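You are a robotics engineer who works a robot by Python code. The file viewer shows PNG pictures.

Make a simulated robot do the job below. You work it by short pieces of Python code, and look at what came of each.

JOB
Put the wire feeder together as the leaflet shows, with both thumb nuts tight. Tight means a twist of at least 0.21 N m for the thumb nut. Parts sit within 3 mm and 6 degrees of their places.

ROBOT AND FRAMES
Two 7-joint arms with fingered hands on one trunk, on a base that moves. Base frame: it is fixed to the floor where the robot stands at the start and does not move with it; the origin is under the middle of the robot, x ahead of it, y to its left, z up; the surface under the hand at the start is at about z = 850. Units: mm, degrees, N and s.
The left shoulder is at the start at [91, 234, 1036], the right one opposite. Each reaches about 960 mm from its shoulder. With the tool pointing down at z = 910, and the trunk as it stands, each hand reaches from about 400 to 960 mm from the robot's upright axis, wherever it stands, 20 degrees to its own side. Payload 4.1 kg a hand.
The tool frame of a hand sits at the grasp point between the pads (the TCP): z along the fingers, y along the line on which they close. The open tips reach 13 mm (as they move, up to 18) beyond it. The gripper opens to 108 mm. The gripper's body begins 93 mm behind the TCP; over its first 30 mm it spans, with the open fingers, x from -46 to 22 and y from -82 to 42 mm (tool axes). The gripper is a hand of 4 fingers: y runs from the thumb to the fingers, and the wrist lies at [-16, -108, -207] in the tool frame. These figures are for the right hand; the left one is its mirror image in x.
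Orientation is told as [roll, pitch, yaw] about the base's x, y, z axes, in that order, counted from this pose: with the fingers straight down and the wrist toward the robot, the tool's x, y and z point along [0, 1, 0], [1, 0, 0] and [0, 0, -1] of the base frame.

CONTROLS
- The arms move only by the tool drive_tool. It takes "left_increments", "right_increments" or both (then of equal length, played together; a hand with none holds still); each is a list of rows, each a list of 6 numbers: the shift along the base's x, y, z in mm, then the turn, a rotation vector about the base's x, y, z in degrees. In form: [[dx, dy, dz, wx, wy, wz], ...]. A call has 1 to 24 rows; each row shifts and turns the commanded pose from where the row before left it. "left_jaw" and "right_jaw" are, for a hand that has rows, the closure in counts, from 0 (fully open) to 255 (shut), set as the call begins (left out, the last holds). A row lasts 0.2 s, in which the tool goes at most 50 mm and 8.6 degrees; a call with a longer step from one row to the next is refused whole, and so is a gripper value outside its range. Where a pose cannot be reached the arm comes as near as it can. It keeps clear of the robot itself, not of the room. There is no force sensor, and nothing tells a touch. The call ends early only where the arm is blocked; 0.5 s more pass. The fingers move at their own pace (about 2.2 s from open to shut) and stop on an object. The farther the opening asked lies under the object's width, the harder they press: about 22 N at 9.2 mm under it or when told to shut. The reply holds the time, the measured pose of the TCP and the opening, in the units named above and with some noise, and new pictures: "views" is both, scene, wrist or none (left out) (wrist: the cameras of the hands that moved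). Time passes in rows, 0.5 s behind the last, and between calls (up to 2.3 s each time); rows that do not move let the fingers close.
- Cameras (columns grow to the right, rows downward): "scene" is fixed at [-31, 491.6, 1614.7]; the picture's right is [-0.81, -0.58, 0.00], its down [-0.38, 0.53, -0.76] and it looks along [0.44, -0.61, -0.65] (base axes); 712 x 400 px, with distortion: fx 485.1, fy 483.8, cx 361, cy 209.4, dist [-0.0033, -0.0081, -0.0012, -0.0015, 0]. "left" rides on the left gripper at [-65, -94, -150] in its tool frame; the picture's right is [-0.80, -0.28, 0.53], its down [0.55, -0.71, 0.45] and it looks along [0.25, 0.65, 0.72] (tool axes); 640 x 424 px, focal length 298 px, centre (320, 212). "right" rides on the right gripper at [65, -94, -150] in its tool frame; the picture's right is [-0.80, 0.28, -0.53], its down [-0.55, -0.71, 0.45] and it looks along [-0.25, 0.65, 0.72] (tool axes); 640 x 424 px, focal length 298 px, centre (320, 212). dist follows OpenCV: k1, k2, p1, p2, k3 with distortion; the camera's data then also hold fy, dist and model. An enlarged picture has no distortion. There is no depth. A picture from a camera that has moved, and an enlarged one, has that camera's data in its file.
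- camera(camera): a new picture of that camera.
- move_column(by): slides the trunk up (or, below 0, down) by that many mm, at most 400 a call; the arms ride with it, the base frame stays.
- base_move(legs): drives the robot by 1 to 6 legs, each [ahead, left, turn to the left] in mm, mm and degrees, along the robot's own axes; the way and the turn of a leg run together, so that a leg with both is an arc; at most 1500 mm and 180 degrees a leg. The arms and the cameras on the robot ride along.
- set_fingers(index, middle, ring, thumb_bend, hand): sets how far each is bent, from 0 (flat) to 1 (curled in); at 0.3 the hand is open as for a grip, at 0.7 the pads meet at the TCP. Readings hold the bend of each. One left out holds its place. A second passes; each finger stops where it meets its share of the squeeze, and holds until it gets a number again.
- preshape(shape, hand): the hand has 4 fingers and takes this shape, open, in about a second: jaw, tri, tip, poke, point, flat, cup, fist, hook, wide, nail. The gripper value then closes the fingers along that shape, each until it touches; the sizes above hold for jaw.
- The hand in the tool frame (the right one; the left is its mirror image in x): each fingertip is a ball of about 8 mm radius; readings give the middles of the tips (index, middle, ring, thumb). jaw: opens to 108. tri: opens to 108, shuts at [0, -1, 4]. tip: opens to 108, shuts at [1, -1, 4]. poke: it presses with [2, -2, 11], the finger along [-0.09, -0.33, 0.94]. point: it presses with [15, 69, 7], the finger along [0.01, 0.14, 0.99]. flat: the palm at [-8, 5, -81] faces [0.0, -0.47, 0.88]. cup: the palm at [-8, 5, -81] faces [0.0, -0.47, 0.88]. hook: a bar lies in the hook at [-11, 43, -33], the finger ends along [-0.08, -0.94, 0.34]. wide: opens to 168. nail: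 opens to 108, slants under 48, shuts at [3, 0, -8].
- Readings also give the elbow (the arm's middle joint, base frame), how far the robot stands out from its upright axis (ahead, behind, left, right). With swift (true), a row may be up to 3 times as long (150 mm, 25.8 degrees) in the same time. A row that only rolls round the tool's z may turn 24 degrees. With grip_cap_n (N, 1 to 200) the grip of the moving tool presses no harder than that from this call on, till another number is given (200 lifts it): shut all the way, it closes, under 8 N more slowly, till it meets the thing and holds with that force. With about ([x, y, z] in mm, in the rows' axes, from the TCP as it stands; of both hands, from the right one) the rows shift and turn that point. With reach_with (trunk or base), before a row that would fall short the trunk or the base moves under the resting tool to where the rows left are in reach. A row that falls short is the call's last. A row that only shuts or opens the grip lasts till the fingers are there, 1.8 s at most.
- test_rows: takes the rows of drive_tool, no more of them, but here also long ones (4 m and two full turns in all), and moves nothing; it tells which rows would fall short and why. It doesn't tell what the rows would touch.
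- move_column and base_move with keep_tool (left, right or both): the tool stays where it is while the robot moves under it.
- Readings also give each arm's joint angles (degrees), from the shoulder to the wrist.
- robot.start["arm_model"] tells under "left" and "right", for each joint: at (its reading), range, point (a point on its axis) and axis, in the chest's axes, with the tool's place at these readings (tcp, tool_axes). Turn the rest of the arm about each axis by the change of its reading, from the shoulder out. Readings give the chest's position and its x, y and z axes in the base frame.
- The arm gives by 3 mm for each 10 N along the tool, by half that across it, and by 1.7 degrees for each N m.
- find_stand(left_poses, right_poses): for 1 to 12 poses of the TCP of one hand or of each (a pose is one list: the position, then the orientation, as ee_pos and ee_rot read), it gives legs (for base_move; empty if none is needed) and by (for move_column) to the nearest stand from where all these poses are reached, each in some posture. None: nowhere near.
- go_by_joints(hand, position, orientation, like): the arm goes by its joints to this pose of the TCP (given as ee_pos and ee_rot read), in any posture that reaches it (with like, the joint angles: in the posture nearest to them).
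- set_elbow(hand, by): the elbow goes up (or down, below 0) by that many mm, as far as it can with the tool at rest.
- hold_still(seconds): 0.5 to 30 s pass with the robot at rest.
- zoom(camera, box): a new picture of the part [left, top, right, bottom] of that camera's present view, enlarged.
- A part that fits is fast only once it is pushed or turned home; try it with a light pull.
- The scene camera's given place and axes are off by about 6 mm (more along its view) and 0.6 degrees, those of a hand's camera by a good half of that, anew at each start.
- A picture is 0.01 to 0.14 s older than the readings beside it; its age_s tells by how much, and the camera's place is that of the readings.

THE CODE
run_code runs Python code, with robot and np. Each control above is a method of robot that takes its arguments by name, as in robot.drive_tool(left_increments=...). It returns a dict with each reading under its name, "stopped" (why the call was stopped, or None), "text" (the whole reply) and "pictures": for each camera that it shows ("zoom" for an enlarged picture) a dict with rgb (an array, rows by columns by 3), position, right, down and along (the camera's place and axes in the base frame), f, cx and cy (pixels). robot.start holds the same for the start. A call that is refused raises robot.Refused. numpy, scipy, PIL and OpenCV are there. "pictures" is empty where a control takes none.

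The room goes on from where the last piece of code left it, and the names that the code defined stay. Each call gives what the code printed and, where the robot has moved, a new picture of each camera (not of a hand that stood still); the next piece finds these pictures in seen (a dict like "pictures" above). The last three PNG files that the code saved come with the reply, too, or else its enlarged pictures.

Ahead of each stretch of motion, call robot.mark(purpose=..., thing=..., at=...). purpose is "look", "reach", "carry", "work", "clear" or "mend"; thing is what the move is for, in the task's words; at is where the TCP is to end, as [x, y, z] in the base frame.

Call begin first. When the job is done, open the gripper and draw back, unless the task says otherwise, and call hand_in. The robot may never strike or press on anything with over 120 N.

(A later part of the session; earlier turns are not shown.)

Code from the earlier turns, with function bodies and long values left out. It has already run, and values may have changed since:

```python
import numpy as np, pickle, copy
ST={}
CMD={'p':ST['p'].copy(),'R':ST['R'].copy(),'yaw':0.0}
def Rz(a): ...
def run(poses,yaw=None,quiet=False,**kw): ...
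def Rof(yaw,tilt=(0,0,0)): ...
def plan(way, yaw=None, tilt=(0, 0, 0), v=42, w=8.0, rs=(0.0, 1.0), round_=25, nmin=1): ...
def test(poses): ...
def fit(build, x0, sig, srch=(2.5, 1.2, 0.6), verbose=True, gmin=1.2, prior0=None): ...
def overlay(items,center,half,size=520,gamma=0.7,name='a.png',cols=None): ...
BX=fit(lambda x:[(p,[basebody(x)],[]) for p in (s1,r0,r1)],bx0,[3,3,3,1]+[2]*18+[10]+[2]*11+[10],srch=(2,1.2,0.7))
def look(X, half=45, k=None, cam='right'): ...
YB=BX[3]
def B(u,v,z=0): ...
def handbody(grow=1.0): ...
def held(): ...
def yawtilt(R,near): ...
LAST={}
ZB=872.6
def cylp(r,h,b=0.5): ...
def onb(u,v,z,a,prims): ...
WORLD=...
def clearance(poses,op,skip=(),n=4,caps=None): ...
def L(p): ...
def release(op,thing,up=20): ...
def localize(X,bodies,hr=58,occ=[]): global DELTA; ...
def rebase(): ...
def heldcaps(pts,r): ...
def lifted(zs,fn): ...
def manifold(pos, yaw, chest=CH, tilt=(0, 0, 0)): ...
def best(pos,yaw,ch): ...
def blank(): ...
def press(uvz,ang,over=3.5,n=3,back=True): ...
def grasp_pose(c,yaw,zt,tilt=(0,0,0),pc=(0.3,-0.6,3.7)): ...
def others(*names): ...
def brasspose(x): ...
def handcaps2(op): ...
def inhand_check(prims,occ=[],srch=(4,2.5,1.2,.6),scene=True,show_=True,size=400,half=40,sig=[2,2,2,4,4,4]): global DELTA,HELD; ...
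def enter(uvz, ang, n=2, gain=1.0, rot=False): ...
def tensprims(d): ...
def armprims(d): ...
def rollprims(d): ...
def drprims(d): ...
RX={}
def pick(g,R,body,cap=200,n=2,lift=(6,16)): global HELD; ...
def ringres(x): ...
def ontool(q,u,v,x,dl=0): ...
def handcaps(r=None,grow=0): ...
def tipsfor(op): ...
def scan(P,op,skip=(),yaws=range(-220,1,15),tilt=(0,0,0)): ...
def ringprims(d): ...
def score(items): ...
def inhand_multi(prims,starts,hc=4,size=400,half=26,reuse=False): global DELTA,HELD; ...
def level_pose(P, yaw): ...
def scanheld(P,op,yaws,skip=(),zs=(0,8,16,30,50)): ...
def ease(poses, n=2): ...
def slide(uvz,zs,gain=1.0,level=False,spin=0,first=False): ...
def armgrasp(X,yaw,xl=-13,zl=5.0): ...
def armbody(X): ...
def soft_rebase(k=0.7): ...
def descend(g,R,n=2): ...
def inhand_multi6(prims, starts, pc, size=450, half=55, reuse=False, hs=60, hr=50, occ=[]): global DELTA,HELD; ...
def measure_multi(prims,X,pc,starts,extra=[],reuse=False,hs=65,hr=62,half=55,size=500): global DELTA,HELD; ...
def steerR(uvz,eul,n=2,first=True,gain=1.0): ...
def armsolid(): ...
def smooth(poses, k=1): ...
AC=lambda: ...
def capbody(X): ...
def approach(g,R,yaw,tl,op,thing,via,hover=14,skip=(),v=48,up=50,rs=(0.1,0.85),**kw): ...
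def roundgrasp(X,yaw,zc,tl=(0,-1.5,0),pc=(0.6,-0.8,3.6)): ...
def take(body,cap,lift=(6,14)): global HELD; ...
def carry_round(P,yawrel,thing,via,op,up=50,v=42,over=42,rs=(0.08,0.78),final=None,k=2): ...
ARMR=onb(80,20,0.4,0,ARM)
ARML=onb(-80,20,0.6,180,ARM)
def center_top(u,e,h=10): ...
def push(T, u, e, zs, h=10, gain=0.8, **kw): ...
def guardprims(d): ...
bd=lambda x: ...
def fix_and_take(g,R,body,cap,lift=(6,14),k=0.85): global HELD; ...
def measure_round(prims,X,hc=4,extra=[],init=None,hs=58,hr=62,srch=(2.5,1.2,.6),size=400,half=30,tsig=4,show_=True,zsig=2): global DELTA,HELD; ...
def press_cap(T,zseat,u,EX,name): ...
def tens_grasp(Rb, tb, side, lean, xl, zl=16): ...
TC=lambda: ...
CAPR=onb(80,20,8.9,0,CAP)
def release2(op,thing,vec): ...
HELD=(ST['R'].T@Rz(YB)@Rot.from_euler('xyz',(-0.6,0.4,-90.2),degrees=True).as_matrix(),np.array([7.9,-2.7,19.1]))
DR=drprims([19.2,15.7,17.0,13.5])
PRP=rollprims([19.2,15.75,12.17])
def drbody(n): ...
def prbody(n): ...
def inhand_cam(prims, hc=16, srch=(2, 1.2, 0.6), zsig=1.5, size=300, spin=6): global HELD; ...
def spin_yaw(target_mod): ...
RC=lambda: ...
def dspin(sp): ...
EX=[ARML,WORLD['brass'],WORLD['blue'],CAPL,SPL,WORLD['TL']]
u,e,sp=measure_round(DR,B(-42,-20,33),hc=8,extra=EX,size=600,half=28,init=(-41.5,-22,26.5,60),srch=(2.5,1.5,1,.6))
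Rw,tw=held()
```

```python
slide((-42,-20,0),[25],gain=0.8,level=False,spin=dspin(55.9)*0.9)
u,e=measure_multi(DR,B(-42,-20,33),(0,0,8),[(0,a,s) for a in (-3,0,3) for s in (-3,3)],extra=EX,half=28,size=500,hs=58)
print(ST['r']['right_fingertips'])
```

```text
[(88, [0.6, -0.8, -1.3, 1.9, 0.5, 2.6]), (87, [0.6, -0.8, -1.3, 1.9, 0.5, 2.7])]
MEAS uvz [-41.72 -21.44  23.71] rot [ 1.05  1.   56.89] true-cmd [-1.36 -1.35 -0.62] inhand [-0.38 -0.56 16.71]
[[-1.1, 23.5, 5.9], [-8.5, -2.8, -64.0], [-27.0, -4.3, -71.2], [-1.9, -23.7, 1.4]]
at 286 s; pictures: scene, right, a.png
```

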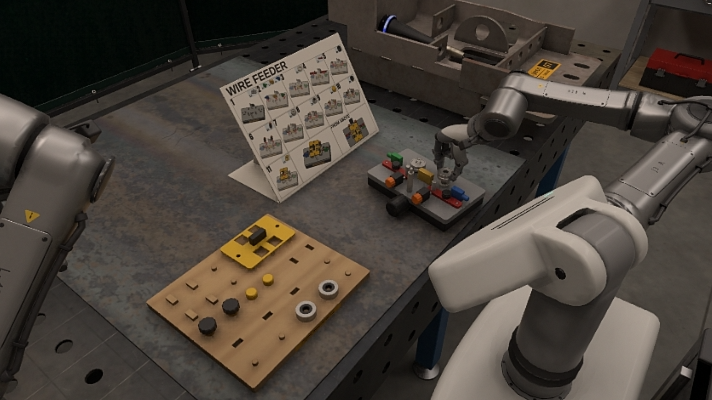

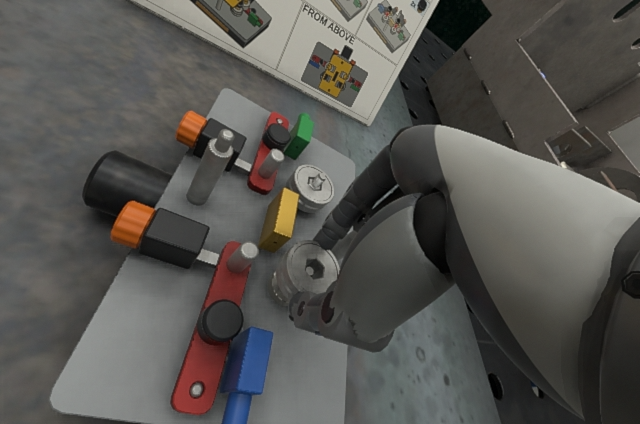

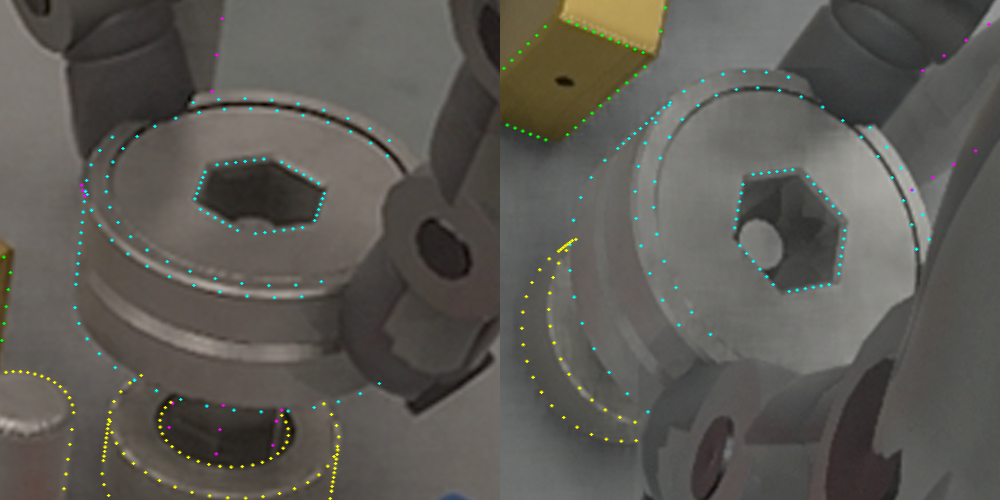

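```python
slide((-42,-20,0),[22,18],gain=0.9,level=False,spin=1.5,first=True)
u,e=measure_multi(DR,B(-42,-20,27),(0,0,8),[(0,a,s) for a in (-3,0,3) for s in (-3,3)],extra=EX,half=28,size=500,hs=58)
print(ST['r']['right_fingertips'])
```

```text
[(118, [-0.1, -0.4, -0.2, -0.3, -1.9, -0.6]), (118, [-0.1, -0.4, -0.1, -0.5, -1.9, -0.5])]
MEAS uvz [-41.65 -20.11  17.85] rot [ 0.16  2.67 58.84] true-cmd [-0.83 -0.69 -0.59] inhand [-1.11 -0.49 16.89]
[[-1.1, 23.5, 5.9], [-8.5, -2.8, -64.0], [-27.0, -4.3, -71.2], [-2.1, -25.4, 2.1]]
at 288 s; pictures: scene, right, a.png
```

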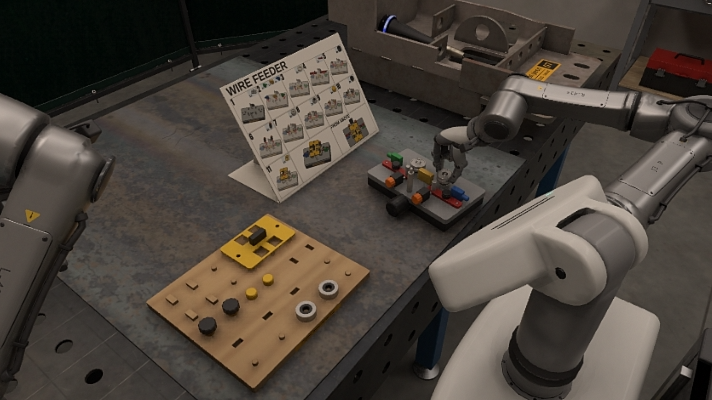

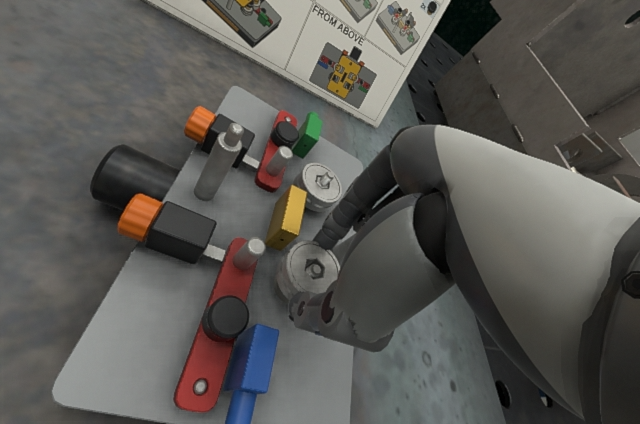

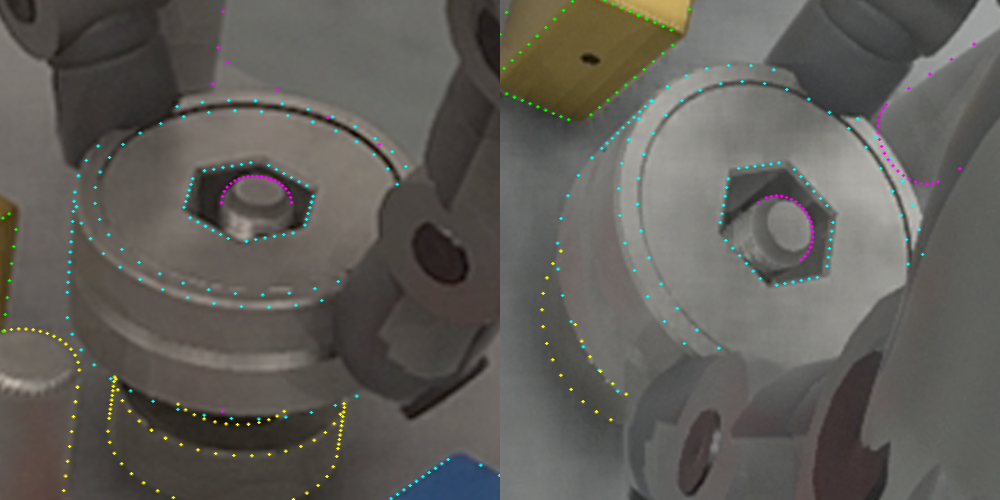

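```python
slide((-42,-20,0),[12,7.3],gain=0.6)
u,e=measure_multi(DR,B(-42,-20,17),(0,0,8),[(0,a,s) for a in (-3,0,3) for s in (-3,3)],extra=EX,half=28,size=500,hs=58)
print(ST['r']['right_fingertips'])
for op in (40,42,44,46,48):
    print(op,clearance([(ST['p']+DELTA+[0,0,z],ST['R']) for z in (0,6,14,25,50)],0,caps=handcaps2(op),skip=['plate'],n=3))
```

```text
[(122, [-1.0, 1.3, 1.7, -1.6, 1.5, 0.7]), (121, [-1.0, 1.3, 1.7, -1.6, 1.5, 0.8])]
MEAS uvz [-42.08 -19.61   8.81] rot [-0.81  0.68 58.23] true-cmd [-0.2  -1.64 -0.81] inhand [-0.04 -1.65 15.12]
[[-0.7, 21.6, 4.2], [-8.5, -2.8, -64.0], [-27.0, -4.3, -71.2], [-2.1, -25.4, 2.1]]
40 [('blue', 5.1, 'th tip', 0), ('base11', 5.5, 'ring mid', 0), ('base12', 6.9, 'ring prox', 0)]
42 [('blue', 4.5, 'th tip', 0), ('base11', 5.5, 'ring mid', 0), ('base12', 6.9, 'ring prox', 0)]
44 [('blue', 4.0, 'th tip', 0), ('base11', 5.5, 'ring mid', 0), ('base12', 6.9, 'ring prox', 0)]
46 [('blue', 3.5, 'th tip', 0), ('base11', 5.5, 'ring mid', 0), ('base12', 6.9, 'ring prox', 0)]
48 [('blue', 3.1, 'th tip', 0), ('base11', 5.5, 'ring mid', 0), ('base12', 6.9, 'ring prox', 0)]
at 288 s; pictures: scene, right, a.png
```

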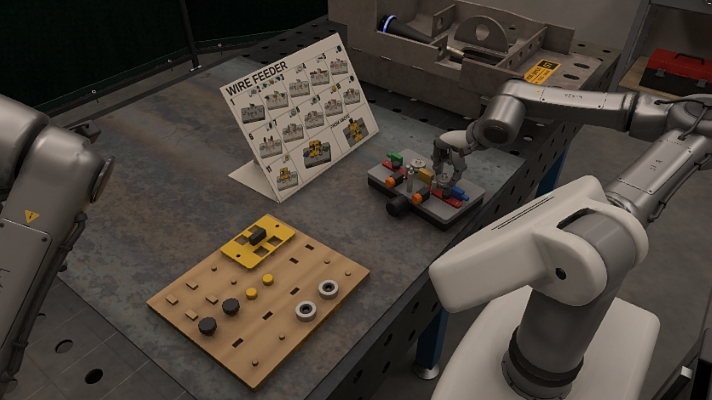

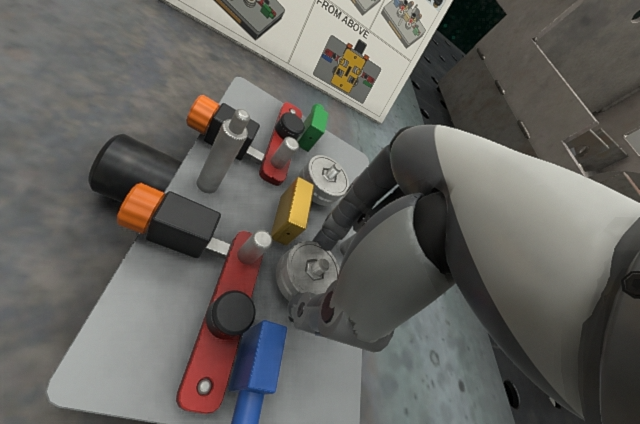

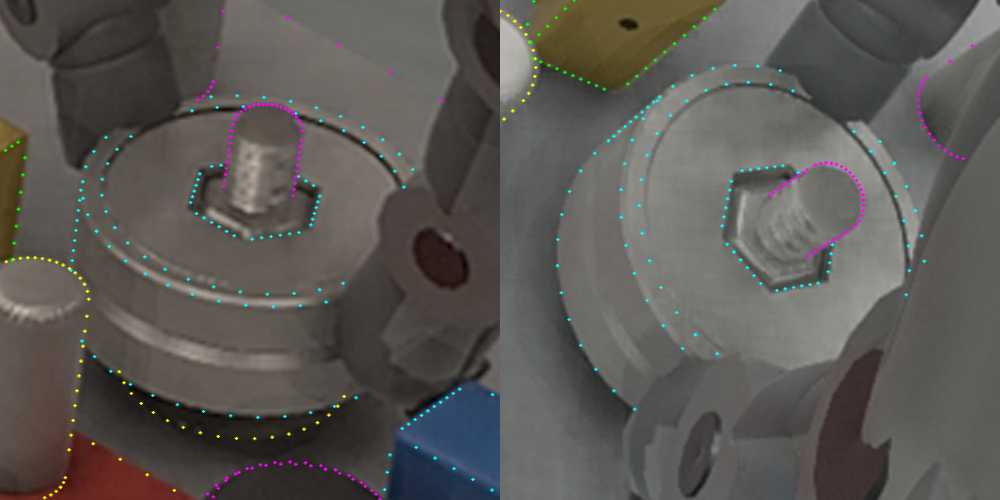

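```python
WORLD['drL']=onb(-42,-20,8,0,cylp(19.3,16))
HS=HELD
HELD=(np.array([[1,0,0],[0,-1,0.02],[0,-0.02,-1.]]),np.array([0,-0.8,15.0]))
for U in (42,-42):
    for zs in ((0,8,16,30,50),(5,10,16,30,50)):
        print('U',U,'zs',zs[0]); scanheld(B(U,20,8),40,range(10,-300,-10),zs=zs)
HELD=HS
for k in ['capR','TR','brass','green','armR']: print(k,Rz(-YB)@(WORLD[k][1]-BX[:3]),WORLD[k][2])
```

```text
U 42 zs 0
10 ('capR', -8.2, 'ix tip'); 0 ('capR', -9.2, 'ix tip'); -10 ('capR', -8.8, 'ix tip'); -20 ('green', -5.4, 'ix mid'); -30 ('green', -3.6, 'ix mid'); -40 ('base4', -3.7, 'th base'); -50 ('base4', -5.2, 'th base'); -60 ('drR', -6.1, 'ix tip'); -70 ('drR', -10.2, 'ix tip'); -80 ('drR', -12.1, 'ix tip'); -90 ('drR', -12.1, 'ix tip'); -100 ('drR', -12.1, 'ix tip'); -110 ('TR', -11.1, 'th tip'); -120 ('drR', -7.1, 'ix tip'); -130 ('brass', -6.8, 'ix tip'); -140 ('brass', -10.2, 'ix tip'); -150 ('brass', -10.8, 'ix tip'); -160 ('brass', -7.2, 'ix tip'); -170 ('capR', -6.8, 'th tip'); -180 ('capR', -8.6, 'th tip'); -190 ('capR', -8.8, 'th tip'); -200 ('capR', -7.2, 'th tip'); -210 ('base3', -4.0, 'ix prox'); -220 ('base3', -11.6, 'ix prox'); -230 ('base3', -8.5, 'ix prox'); -240 ('drR', -4.3, 'th tip'); -250 ('drR', -9.2, 'th tip'); -260 ('drR', -12.5, 'th tip'); -270 ('drR', -13.0, 'th tip'); -280 ('drR', -13.0, 'th tip'); -290 ('drR', -12.8, 'th tip'); 
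U 42 zs 5
10 ('capR', -5.6, 'ix tip'); 0 ('capR', -6.1, 'ix tip'); -10 ('capR', -5.9, 'ix tip'); -20 ('capR', -3.3, 'ix tip'); -30 ('green', 0.4, 'ix mid'); -40 ('base4', -1.0, 'th base'); -50 ('base4', -2.3, 'th base'); -60 ('drR', -5.1, 'ix tip'); -70 ('drR', -7.1, 'ix tip'); -80 ('TR', -10.0, 'th tip'); -90 ('TR', -10.0, 'th tip'); -100 ('TR', -10.0, 'th tip'); -110 ('TR', -10.0, 'th tip'); -120 ('TR', -6.8, 'th tip'); -130 ('brass', -5.3, 'ix tip'); -140 ('brass', -7.9, 'ix tip'); -150 ('brass', -9.1, 'ix tip'); -160 ('brass', -5.5, 'ix tip'); -170 ('capR', -5.3, 'th tip'); -180 ('capR', -7.0, 'th tip'); -190 ('capR', -7.0, 'th tip'); -200 ('capR', -5.6, 'th tip'); -210 ('base3', -3.8, 'ix prox'); -220 ('base3', -9.4, 'ix prox'); -230 ('base3', -8.2, 'ix prox'); -240 ('drR', -3.9, 'th tip'); -250 ('drR', -8.0, 'th tip'); -260 ('TR', -9.1, 'ix tip'); -270 ('TR', -9.1, 'ix tip'); -280 ('TR', -9.1, 'ix tip'); -290 ('TR', -8.3, 'ix tip'); 
U -42 zs 0
10 ('capL', -6.8, 'th tip'); 0 ('capL', -8.6, 'th tip'); -10 ('capL', -8.8, 'th tip'); -20 ('capL', -7.2, 'th tip'); -30 ('brass', -10.2, 'ix tip'); -40 ('brass', -10.2, 'ix tip'); -50 ('brass', -7.6, 'ix tip'); -60 ('drL', -6.1, 'ix tip'); -70 ('drL', -10.2, 'ix tip'); -80 ('drL', -12.1, 'ix tip'); -90 ('drL', -12.1, 'ix tip'); -100 ('drL', -12.1, 'ix tip'); -110 ('TL', -11.1, 'th tip'); -120 ('drL', -7.1, 'ix tip'); -130 ('TL', -2.1, 'th tip'); -140 ('base4', -4.9, 'th base'); -150 ('base4', -4.5, 'th base'); -160 ('blue', -5.3, 'ix mid'); -170 ('capL', -8.2, 'ix tip'); -180 ('capL', -9.2, 'ix tip'); -190 ('capL', -8.8, 'ix tip'); -200 ('capL', -5.4, 'ix tip'); -210 ('brass', -8.1, 'th tip'); -220 ('brass', -10.3, 'th tip'); -230 ('brass', -8.2, 'th tip'); -240 ('drL', -4.3, 'th tip'); -250 ('drL', -9.2, 'th tip'); -260 ('drL',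 -12.5, 'th tip'); -270 ('drL', -13.0, 'th tip'); -280 ('drL', -13.0, 'th tip'); -290 ('drL', -12.8, 'th tip'); 
U -42 zs 5
10 ('capL', -5.3, 'th tip'); 0 ('capL', -7.0, 'th tip'); -10 ('capL', -7.0, 'th tip'); -20 ('capL', -5.6, 'th tip'); -30 ('brass', -8.9, 'ix tip'); -40 ('brass', -8.5, 'ix tip'); -50 ('brass', -6.0, 'ix tip'); -60 ('drL', -5.1, 'ix tip'); -70 ('drL', -7.1, 'ix tip'); -80 ('TL', -10.0, 'th tip'); -90 ('TL', -10.0, 'th tip'); -100 ('TL', -10.0, 'th tip'); -110 ('TL', -10.0, 'th tip'); -120 ('TL', -6.8, 'th tip'); -130 ('TL', -2.1, 'th tip'); -140 ('base4', -2.0, 'th base'); -150 ('base4', -1.7, 'th base'); -160 ('capL', -2.5, 'ix tip'); -170 ('capL', -5.6, 'ix tip'); -180 ('capL', -6.1, 'ix tip'); -190 ('capL', -5.9, 'ix tip'); -200 ('capL', -3.3, 'ix tip'); -210 ('brass', -7.2, 'th tip'); -220 ('brass', -9.0, 'th tip'); -230 ('brass', -6.9, 'th tip'); -240 ('drL', -3.9, 'th tip'); -250 ('drL', -8.0, 'th tip'); -260 ('TL', -9.1, 'ix tip'); -270 ('TL', -9.1, 'ix tip'); -280 ('TL', -9.1, 'ix tip'); -290 ('TL', -8.3, 'ix tip'); 
capR [80. 20.  9.] [('cyl', (0, 0, 7.0), 2, 11, 7.0, 0.5)]
TR [42.  59.   0.2] [('box', (0, 0, np.float64(12.883400991072788)), (np.float64(14.884324635892115), np.float64(9.783050346033857), np.float64(12.883400991072788)), 1.5), ('box', (0, 0, np.float64(-4.924999532645244)), (8.8, 3.85, np.float64(6.924999532645244)), 0.4), ('cyl', (np.float64(-21.811982701057403), 0, np.float64(13.604291800841931)), 0, np.float64(11.737189608766466), np.float64(6.927658065165289), 1.2), ('box', (np.float64(20.43911369845069), 0, np.float64(3.8569896659530567)), (np.float64(7.554789062558575), np.float64(3.727323790634692), np.float64(3.064143128997533)), 0.4)]
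brass [0. 0. 0.] [('box', (0, 0, 13.95), (19.8, 6.85, 13.95), 0.8), ('box', (0, 0, -4.95), (8.8, 3.85, 6.95), 0.4)]
green [96.  0.  0.] [('box', (0, 0, 13.95), (14.8, 6.9, 13.95), 0.8), ('box', (0, 0, -4.95), (8.8, 3.85, 6.95), 0.4), ('cyl', (21.75, 0, 16), 0, 5.85, 8.95, 1.5)]
armR [80. 20.  0.] [('box', (-6, 0, 3.5), (48, 10, 3.5), 0.5), ('cyl', (-38, 0, 20), 2, 6, 13, 2)]
at 288 s; pictures: none, as the robot has not moved
```

```python
def gsearch(U,V,ztip,ops,yaws,As,Bs,skip=['plate'],top=6,zs=(0,7,15,28,45)):
    res=[]; capsl=[handcaps2(o) for o in ops]
    for y in yaws:
        for a in As:
            for b in Bs:
                R=Rof(YB+y,(a,b,0)); g=B(U,V,ztip)-R@np.array([0,-0.6,3.7])
                c=min([clearance([(g+[0,0,z],R) for z in zs],0,caps=cp,skip=skip,n=1)[0] for cp in capsl],key=lambda c:c[1])
                res.append((c[1],y,a,b,c[0],c[2]))
    res.sort(reverse=True); return res
import time; t0=time.time()
W0=dict(WORLD)
for k in ['y1','y2','pr1','pr2','nut1','nut2','guard','board','table','leaflet','motor']: W0.pop(k,None)
WSAVE=WORLD; WORLD=W0
rR=gsearch(42,20,8+12.5,[39],range(-28,-54,-4),(-25,-15,-8,0,8,15,25),(-1.5,4,8))
for x in rR[:10]: print(x)
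rL=gsearch(-42,20,8+12.5,[39],range(-126,-154,-4),(-25,-15,-8,0,8,15,25),(-1.5,4,8))
for x in rL[:10]: print(x)
WORLD=WSAVE
print(time.time()-t0)
```

```text
(3.3, -40, 25, -1.5, 'drR', 'ix tip')
(2.4, -40, 15, -1.5, 'green', 'ix mid')
(2.1, -44, 15, 8, 'green', 'ix mid')
(2.1, -44, 15, 4, 'drR', 'ix tip')
(1.8, -44, 8, 4, 'green', 'ix mid')
(1.5, -40, 25, 4, 'green', 'ix mid')
(1.4, -36, 25, -1.5, 'green', 'ix mid')
(1.3, -44, 15, -1.5, 'base4', 'th base')
(1.1, -44, 25, 4, 'drR', 'ix mid')
(1.1, -44, 25, -1.5, 'drR', 'ix tip')
(2.9, -142, -25, -1.5, 'blue', 'ix mid')
(1.9, -138, -15, 4, 'TL', 'th tip')
(1.5, -138, -15, 8, 'blue', 'ix mid')
(1.5, -138, -25, 8, 'drL', 'ix mid')
(1.4, -138, -8, 4, 'blue', 'ix mid')
(1.4, -138, -25, 4, 'drL', 'ix mid')
(1.3, -138, -25, -1.5, 'drL', 'ix tip')
(1.0, -142, -25, 4, 'blue', 'ix mid')
(0.8, -146, -25, -1.5, 'blue', 'ix mid')
(0.3, -138, -8, 8, 'blue', 'ix mid')
6.542330503463745
at 288 s; pictures: none, as the robot has not moved
```

```python
WORLD=W0
for dz in (4,7):
    rR=gsearch(42,20,8+12.5+dz,[38],range(-30,-50,-3),(0,10,15,20,25),(-1.5,3))
    for x in rR[:6]: print(dz,x)
    rL=gsearch(-42,20,8+12.5+dz,[38],range(-130,-150,-3),(0,-10,-15,-20,-25),(-1.5,3))
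    for x in rL[:6]: print(dz,x)
WORLD=WSAVE
```

```text
4 (4.7, -39, 20, -1.5, 'green', 'ix mid')
4 (4.6, -39, 25, -1.5, 'drR', 'ix tip')
4 (4.3, -39, 15, -1.5, 'green', 'ix mid')
4 (3.8, -36, 25, -1.5, 'green', 'ix mid')
4 (3.6, -36, 20, -1.5, 'green', 'ix mid')
4 (3.5, -39, 10, -1.5, 'base4', 'th base')
4 (3.6, -142, -25, -1.5, 'TL', 'th tip')
4 (3.6, -145, -25, -1.5, 'blue', 'ix mid')
4 (3.5, -142, -20, -1.5, 'TL', 'th tip')
4 (3.4, -145, -20, -1.5, 'blue', 'ix mid')
4 (3.2, -145, -15, -1.5, 'blue', 'ix mid')
4 (2.8, -139, -20, 3, 'drL', 'ix tip')
7 (5.6, -39, 25, -1.5, 'drR', 'ix tip')
7 (5.6, -39, 20, -1.5, 'drR', 'ix tip')
7 (5.6, -39, 15, -1.5, 'drR', 'ix tip')
7 (4.9, -36, 25, -1.5, 'capR', 'ix tip')
7 (4.9, -36, 20, -1.5, 'capR', 'ix tip')
7 (4.8, -36, 15, -1.5, 'capR', 'ix tip')
7 (5.1, -145, -20, -1.5, 'capL', 'ix tip')
7 (5.1, -145, -25, -1.5, 'capL', 'ix tip')
7 (4.2, -142, -25, -1.5, 'TL', 'th tip')
7 (4.1, -142, -25, 3, 'blue', 'ix mid')
7 (4.0, -142, -20, -1.5, 'base3', 'th mid')
7 (4.0, -145, -15, -1.5, 'base3', 'th mid')
at 288 s; pictures: none, as the robot has not moved
```

```python
release(40,'drive roll',up=22)
q1=look(B(-42,-20,22),32)
del WORLD['pr1']
yaw=-50; tl=(16,-1.5,0)
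g,R=roundgrasp(RX['pr1'],yaw,ZB+12.0,tl,pc=(-0.2,-0.6,3.6))
r=approach(g,R,yaw,tl,47,'pressure roll',[np.array([345,-250,1000.]),np.array([362,-50,965.])],hover=16,up=45)
d=localize(np.r_[RX['pr1'][:2],ZB+12],[prbody('pr1')],40)
```

```text
t 290.4 stop None | tcp [ 334.22 -374.77  946.59] rpy [  0.18  -2.07 -20.76] | cmd-diff [ 0.87 -0.67 -0.31] [-0.07 -0.16  0.23] | open 43.6 tips [-0.3, 29.0, 3.5] [-1.6, -29.5, 2.1] q [ 107.  130. -111.  117. -101.   52. -147.]
every row is in reach [('table', 20.5, 'th tip', 14), ('base12', 20.9, 'ix mid', 0), ('base11', 21.9, 'ix tip', 0), ('pr2', 22.2, 'th tip', 14)]
t 294.1 stop None | tcp [367.93  30.94 903.31] rpy [ 16.07  -1.45 -49.59] | cmd-diff [ 0.7  -0.39 -0.82] [ 0.06 -0.03  0.62] | open 48.9 tips [0.8, 31.6, 4.0] [-2.6, -33.0, 2.7] q [ 105.   52.  -97.  138. -113.   96.  -17.]
delta [-0.32  0.3   0.12 -0.01  0.01 -0.  ] true-cmd [ 0.38 -0.1  -0.7 ] n 82 tips [[389.57   8.33 900.61]
 [344.94  55.16 899.28]]
at 294 s; pictures: scene, right, 830_zoom.png, 834_zoom.png
```

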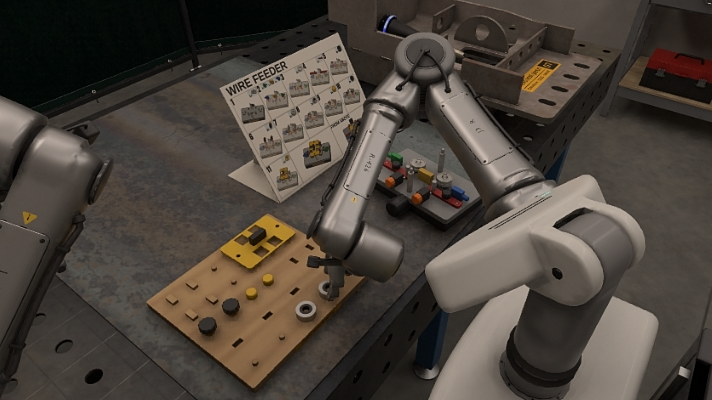

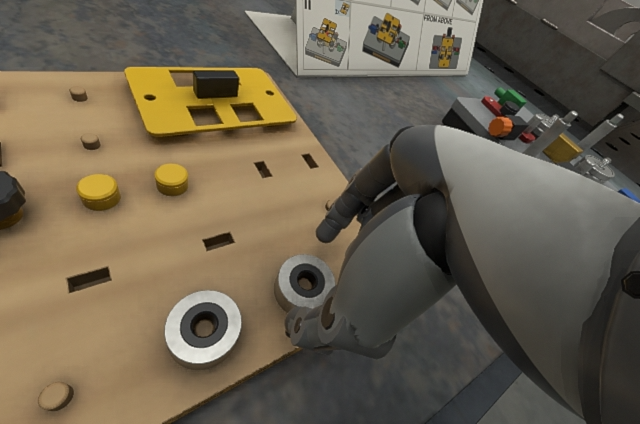

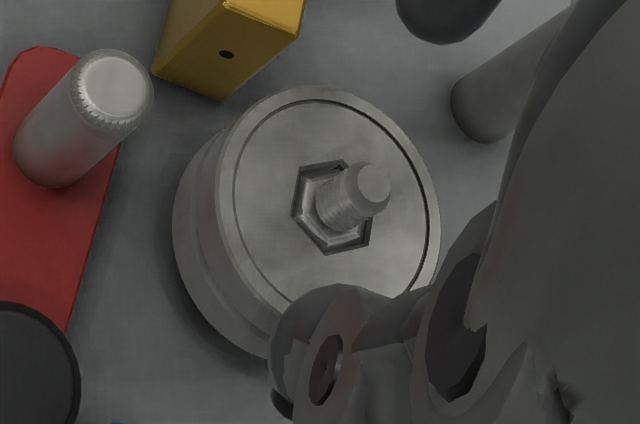

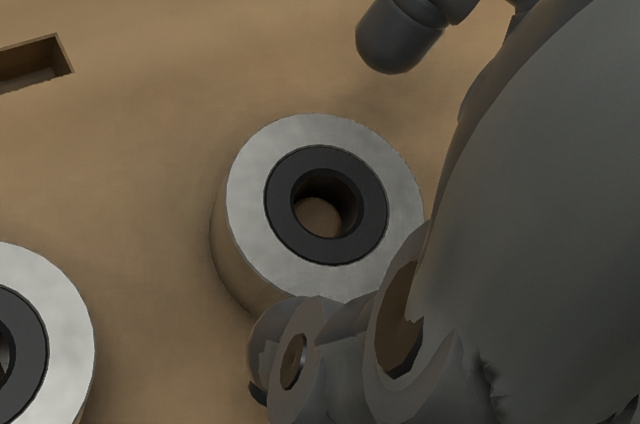

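```python
PRP2=PRP+[('circ',(0,0,15.75),7.0)]
off=ST['p']+DELTA-CMD['p']
descend(g-off*[0.7,0.7,0.5],R)
d=localize(np.r_[RX['pr1'][:2],ZB+12],[prbody('pr1')],40)
print(g, ST['p']+DELTA-g)
pr=LAST['loc'][0][0]; bb=prbody('pr1')
x=fit(lambda x:[(pr,[(bb[0],bb[1],PRP+[('circ',(0,0,15.75),x[0])])],[handbody()])],np.array([7.0]),[1.0],srch=(1,.6),verbose=False); print(x)
PRP2=PRP+[('circ',(0,0,15.75),float(x[0]))]
overlay([(pr,[(bb[0],bb[1],PRP2)],[handbody()])],np.r_[RX['pr1'][:2],ZB+12],32,size=450)
```

```text
delta [-0.62  0.16 -0.28  0.    0.04 -0.01] true-cmd [-0.27 -1.17 -0.  ] n 88 tips [[388.69   7.35 885.64]
 [343.98  54.11 884.34]]
[367.23  31.33 888.13] [-0.54 -1.11  0.35]
[7.19]
at 295 s; pictures: scene, right, a.png
```

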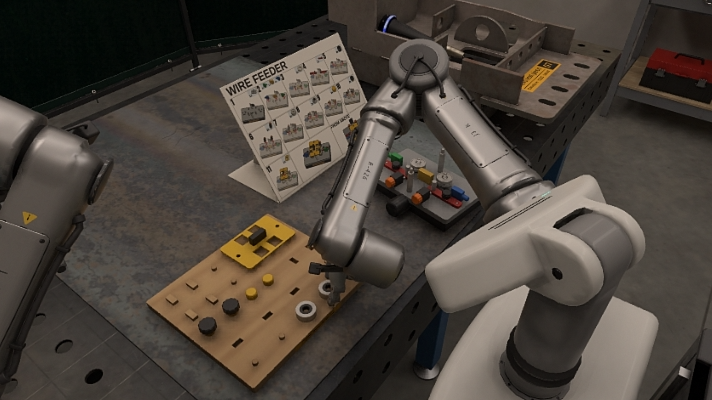

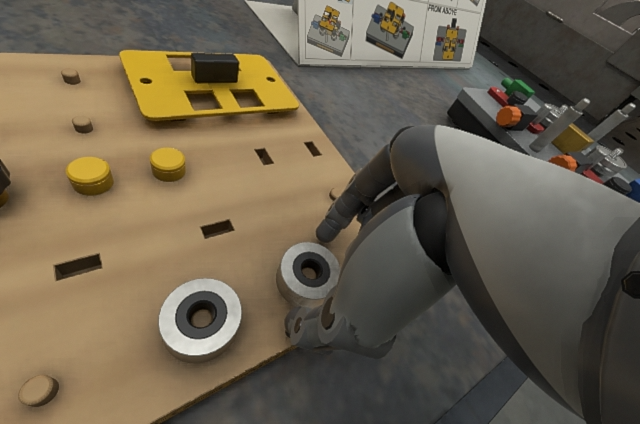

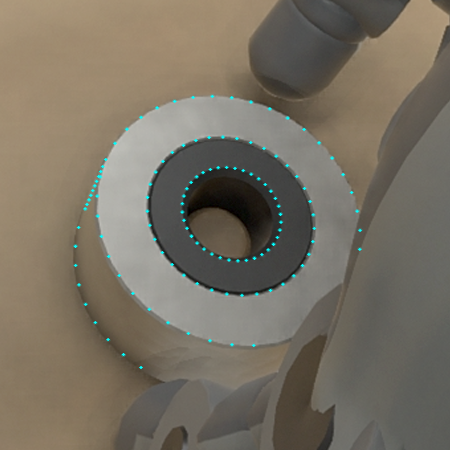

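```python
fix_and_take(g-[0,0,0.4],R,(bb[0],bb[1]),200,lift=(3,8))
inhand_cam(PRP2,spin=0.01)
print(ST['r']['right_fingertips'],ST['r']['right_opening'],held()[1], held()[0][:,2])
scanheld(B(42,20,12),38,range(-33,-48,-3))
```

```text
t 297.1 stop None | tcp [366.66  30.99 886.52] rpy [ 15.99  -1.5  -49.58] | cmd-diff [-0.76 -1.34 -1.33] [-0.03 -0.    0.63] | open 34.7 tips [0.4, 23.3, 4.1] [-2.3, -26.0, 2.6] q [ 103.   51.  -98.  138. -116.   96.  -16.]
change [ 0.77 -0.55  0.21  0.22 -0.29 -0.  ] inhand [-2.58 -1.59 15.12] top px [312.49 268.66]
[[0.4, 23.3, 4.1], [-9.2, -2.7, -63.2], [-26.6, -4.7, -70.8], [-2.2, -27.0, 2.8]] 32.7 [367.33  33.55 879.17] [ 0.01 -0.    1.  ]
-33 ('green', 2.0, 'ix mid'); -36 ('green', 3.0, 'ix mid'); -39 ('drR', 4.1, 'ix tip'); -42 ('drR', 2.6, 'ix tip'); -45 ('drR', 1.1, 'ix tip');
at 298 s; pictures: scene, right, a.png
```

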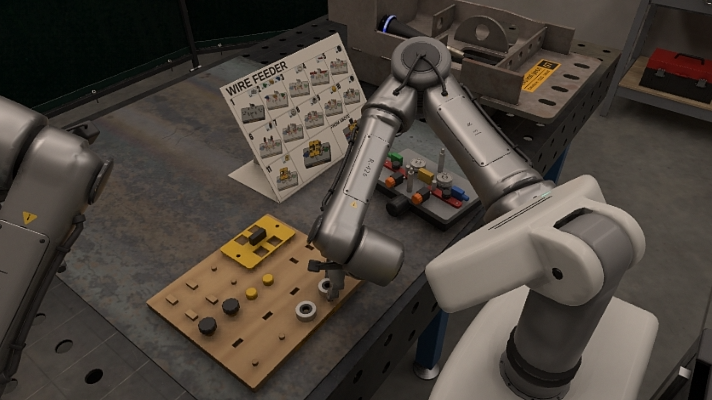

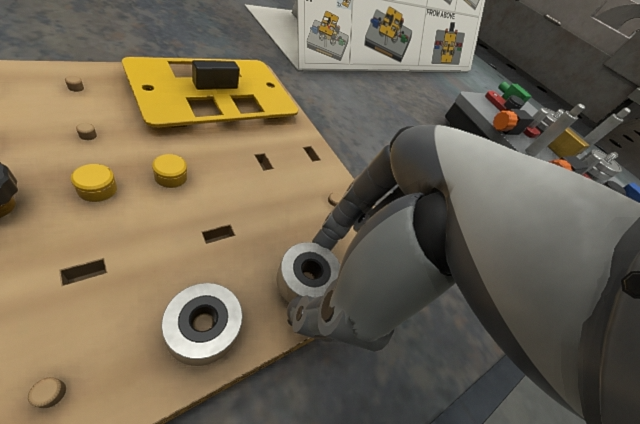

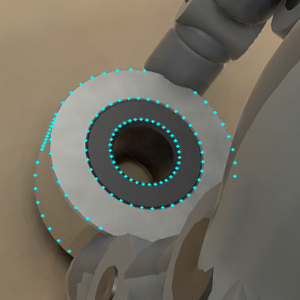

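```python
def carry_heavy(P,yw,via,thing,zfinal,op=33,v0=28,extra=None,up=45,over=45,rs=(0.1,0.8)):
    p,R=level_pose(P,yw); yaw,tl=yawtilt(R,yw)
    for v in range(v0,46):
        poses,_=plan([CMD['p']+[0,0,up]]+via+[p+[0,0,over],p],yaw,tl,rs=rs,round_=35,v=v); poses=smooth(poses,3)
        if len(poses)<=24: break
    fin=[(p-[0,0,P[2]-BX[2]-zfinal],R)]
    t=test(poses[1:]+fin) if len(poses)==24 else test(poses+fin)
    c2=clearance(poses[3:-4],0,caps=handcaps2(op)+(extra or RC()),skip=['plate','board']); c3=clearance(poses[-5:]+fin,0,caps=handcaps2(op),skip=['plate','board'])
    print(v,len(poses),t.split('\n')[0],c2,c3,tl)
    assert t.startswith('every') and len(poses)<=24 and c2[0][1]>8
    robot.mark(purpose='carry',thing=thing,at=L(fin[0][0]))
    return run(poses,yaw)
print(Rz(-YB)@(ARMR[1]+ARMR[0]@[-38,0,0]-BX[:3]),Rz(-YB)@(ARML[1]+ARML[0]@[-38,0,0]-BX[:3]),ARMR[2])
carry_heavy(B(42,20,38),YB-39,[np.array([385,-60,975.]),np.array([420,-270,1005.])],'pressure roll',12,v0=26)
DRR=(Rz(YB),B(42,-20,8.3),DR); DRL=(Rz(YB),B(-42,-20,8.3),DR)
EX=[ARMR,WORLD['brass'],WORLD['green'],CAPR,DRR,WORLD['TR']]
u,e=measure_multi(PRP2,B(42,20,40),(0,0,8),[(0,a,0) for a in (-4,0,4)],extra=EX,half=32,size=500,hs=58)
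```

```text
[42.  20.   0.4] [-42.   20.    0.6] [('line', [(np.float64(-47.0), np.float64(10.011941186406158), np.float64(7.0)), (np.float64(35.0), np.float64(10.011941186406158), np.float64(7.0))], 16), ('line', [(np.float64(-47.0), np.float64(-10.011941186406158), np.float64(7.0)), (np.float64(35.0), np.float64(-10.011941186406158), np.float64(7.0))], 16), ('line', [(np.float64(-54.0), -4, np.float64(7.0)), (np.float64(-54.0), 4, np.float64(7.0))], 5), ('line', [(np.float64(42.0), -4, np.float64(7.0)), (np.float64(42.0), 4, np.float64(7.0))], 5), ('circ', (0, 0, np.float64(7.0)), np.float64(6.173149618301303)), ('circ', (32, 0, np.float64(7.0)), np.float64(3.360694396382203)), ('cyl', (-38, 0, np.float64(19.925)), 2, np.float64(5.8841718028152945), np.float64(12.925), 2.0), ('line', [(-47, 10, 0), (35, 10, 0)], 12), ('line', [(-47, -10, 0), (35, -10, 0)], 12), ('obox', (-6, 0, 3.5), (47, 9.9, 3.45), 0.1)]
26 23 every row is in reach [('base4', 17.7, 'th tip', 15), ('base3', 25.2, 'th tip', 15), ('armR', 42.1, np.int64(18), 15), ('TR', 49.1, np.int64(18), 15)] [('drR', 3.9, 'ix tip', 5), ('green', 5.3, 'ix mid', 5), ('capR', 6.2, 'ix tip', 5), ('TR', 7.6, 'th tip', 5)] [16.3  -1.76  0.  ]
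t 303.9 stop None | tcp [ 420.74 -354.68  952.13] rpy [ 16.47  -1.61 -49.49] | cmd-diff [-0.71 -0.53 -1.26] [ 0.2  -0.05  0.53] | open 30.2 tips [0.2, 22.0, 3.7] [-2.1, -26.0, 3.0] q [  98.  116. -102.  114. -110.   54.  -98.]
[(140, [0.4, 1.1, 0.9, 0.6, -0.1, 1.6]), (139, [0.4, 1.1, 0.9, 0.8, -0.1, 1.2])]
MEAS uvz [41.69 19.72 37.64] rot [0.96 0.71 9.57] true-cmd [-0.67 -1.49 -1.31] inhand [-1.32 -2.28 14.49]
at 304 s; pictures: scene, right, a.png
```

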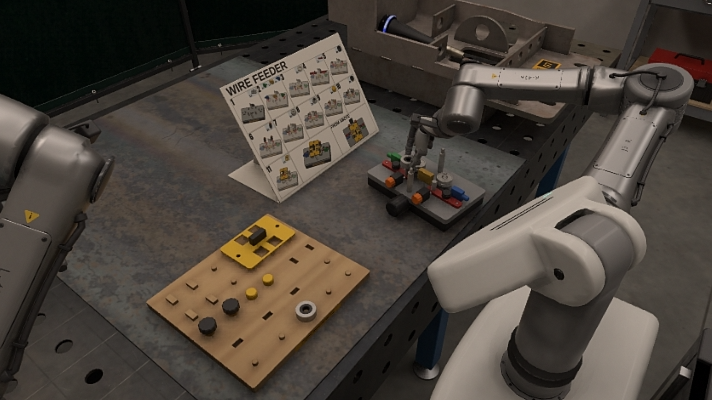

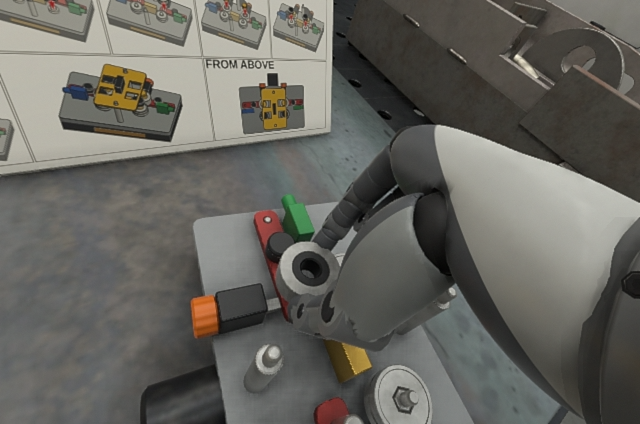

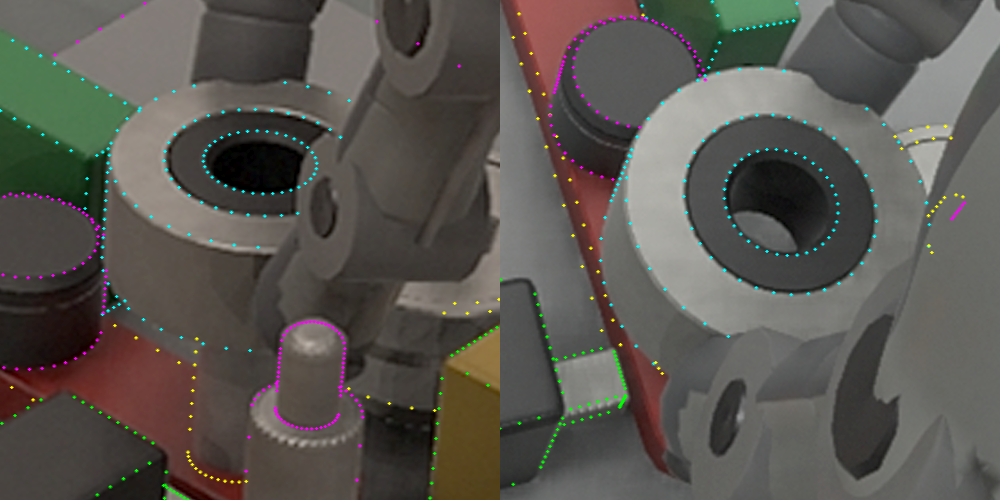

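```python
slide((42,20,0),[33,26.5],gain=0.8,level=True)
u,e=measure_multi(PRP2,B(42,20,32),(0,0,8),[(0,a,0) for a in (-4,0,4)],extra=EX,half=36,size=500,hs=58)
def nowclear(ops,zs,skip=['plate']):
    for op in ops: print(op,clearance([(ST['p']+DELTA+[0,0,z],ST['R']) for z in zs],0,caps=handcaps2(op),skip=skip,n=4))
print(ST['r']['right_fingertips'])
for zf in (8,10,12): print(zf); nowclear([32,38],[zf-u[2],zf+5-u[2],0,15])
```

```text
[(147, [0.1, 0.1, -0.2, -0.8, 0.1, 1.7]), (146, [0.1, 0.1, -0.2, -0.1, 0.1, -0.7])]
MEAS uvz [42.57 20.1  26.11] rot [-0.17 -0.21  7.78] true-cmd [-0.14 -1.52 -1.52] inhand [-1.22 -2.26 14.71]
[[0.2, 22.0, 3.7], [-9.2, -2.7, -63.2], [-26.6, -4.7, -70.8], [-2.1, -26.0, 3.0]]
8
32 [('drR', 2.9, 'ix tip', 0), ('armR', 3.1, 'th tip', 0), ('green', 3.6, 'ix mid', 0), ('capR', 6.5, 'ix tip', 0)]
38 [('green', 2.0, 'ix mid', 0), ('drR', 3.4, 'ix tip', 0), ('armR', 4.2, 'th tip', 0), ('capR', 6.2, 'ix tip', 0)]
10
32 [('drR', 3.1, 'ix tip', 0), ('green', 4.3, 'ix mid', 0), ('armR', 5.0, 'th tip', 0), ('capR', 6.5, 'ix tip', 0)]
38 [('green', 2.9, 'ix mid', 0), ('drR', 3.5, 'ix tip', 0), ('armR', 5.9, 'th tip', 0), ('capR', 6.2, 'ix tip', 0)]
12
32 [('drR', 3.4, 'ix tip', 0), ('green', 5.3, 'ix mid', 0), ('capR', 6.6, 'ix tip', 0), ('armR', 6.9, 'th tip', 0)]
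38 [('drR', 3.7, 'ix tip', 0), ('green', 4.0, 'ix mid', 0), ('capR', 6.2, 'ix tip', 0), ('armR', 7.7, 'th tip', 0)]
at 305 s; pictures: scene, right, a.png
```

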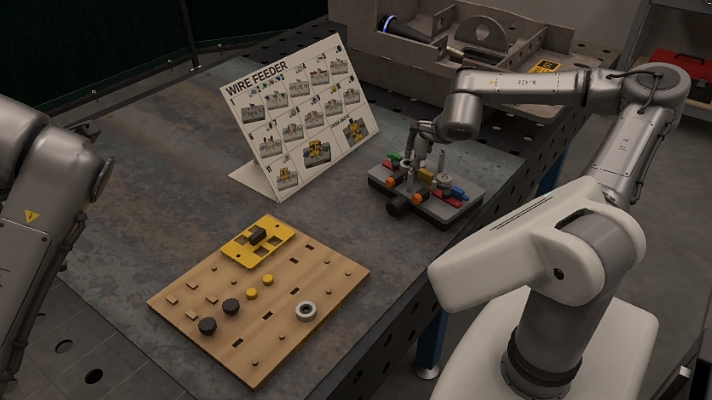

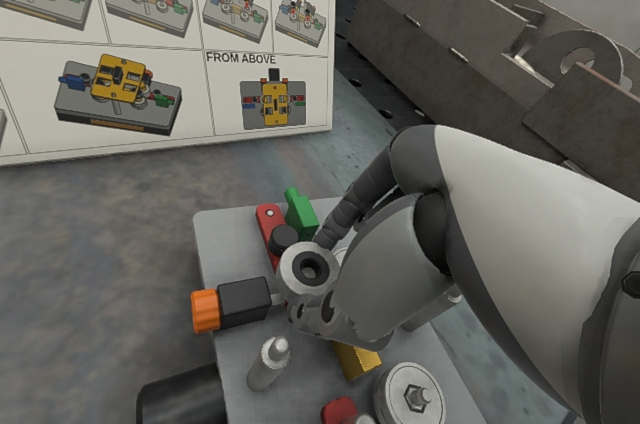

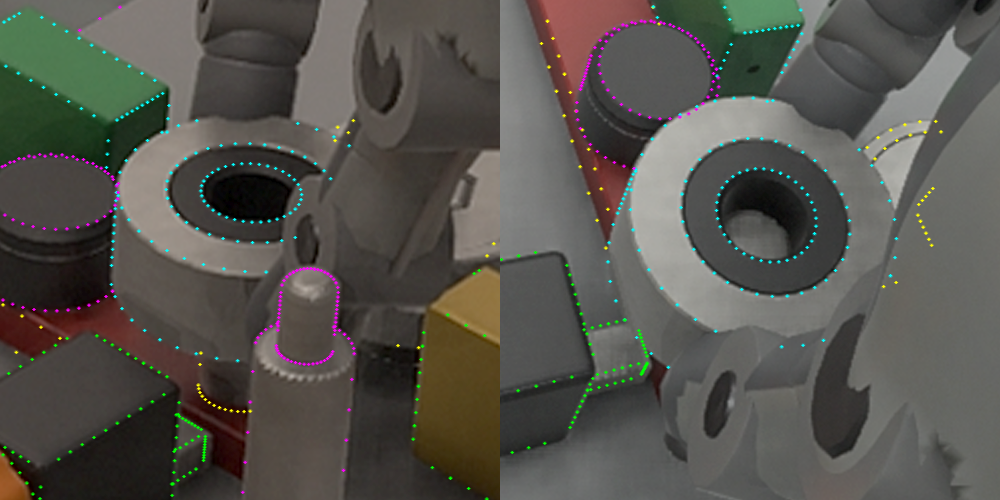

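```python
slide((42,20,0),[21,16.5],gain=0.5)
u,e=measure_multi(PRP2,B(42,20,24),(0,0,8),[(0,a,0) for a in (-4,0,4)],extra=EX,half=36,size=500,hs=58)
if abs(u[2]-16.5)<2 and np.abs(e[:2]).max()<3:
    slide((42,20,0),[10],gain=0.4)
    u,e=measure_multi(PRP2,B(42,20,18),(0,0,8),[(0,a,0) for a in (-4,0,4)],extra=EX,half=42,size=550,hs=58)
    nowclear([32,37],[0,5,15,30])
```

```text
[(146, [0.0, -0.2, 0.0, -0.5, 0.2, 1.4]), (144, [0.1, -0.2, -0.0, 0.2, 0.3, -1.2])]
MEAS uvz [42.83 20.36 16.52] rot [-0.03 -0.6   6.31] true-cmd [ 0.35 -1.14 -1.54] inhand [-1.27 -2.07 14.67]
[(128, [-0.1, 0.1, -0.2, -0.6, -0.2, 1.6]), (128, [-0.1, 0.1, -0.2, -0.6, -0.2, 1.8])]
MEAS uvz [41.73 20.71  9.4 ] rot [-0.19 -0.6   4.54] true-cmd [-0.21 -0.62 -1.9 ] inhand [-1.34 -2.22 14.89]
32 [('drR', 2.9, 'ix tip', 0), ('green', 5.0, 'ix mid', 0), ('armR', 5.0, 'th tip', 0), ('capR', 6.7, 'ix tip', 0)]
37 [('drR', 3.2, 'ix tip', 0), ('green', 3.6, 'ix mid', 0), ('armR', 5.9, 'th tip', 0), ('capR', 6.3, 'ix tip', 0)]
at 306 s; pictures: scene, right, a.png
```

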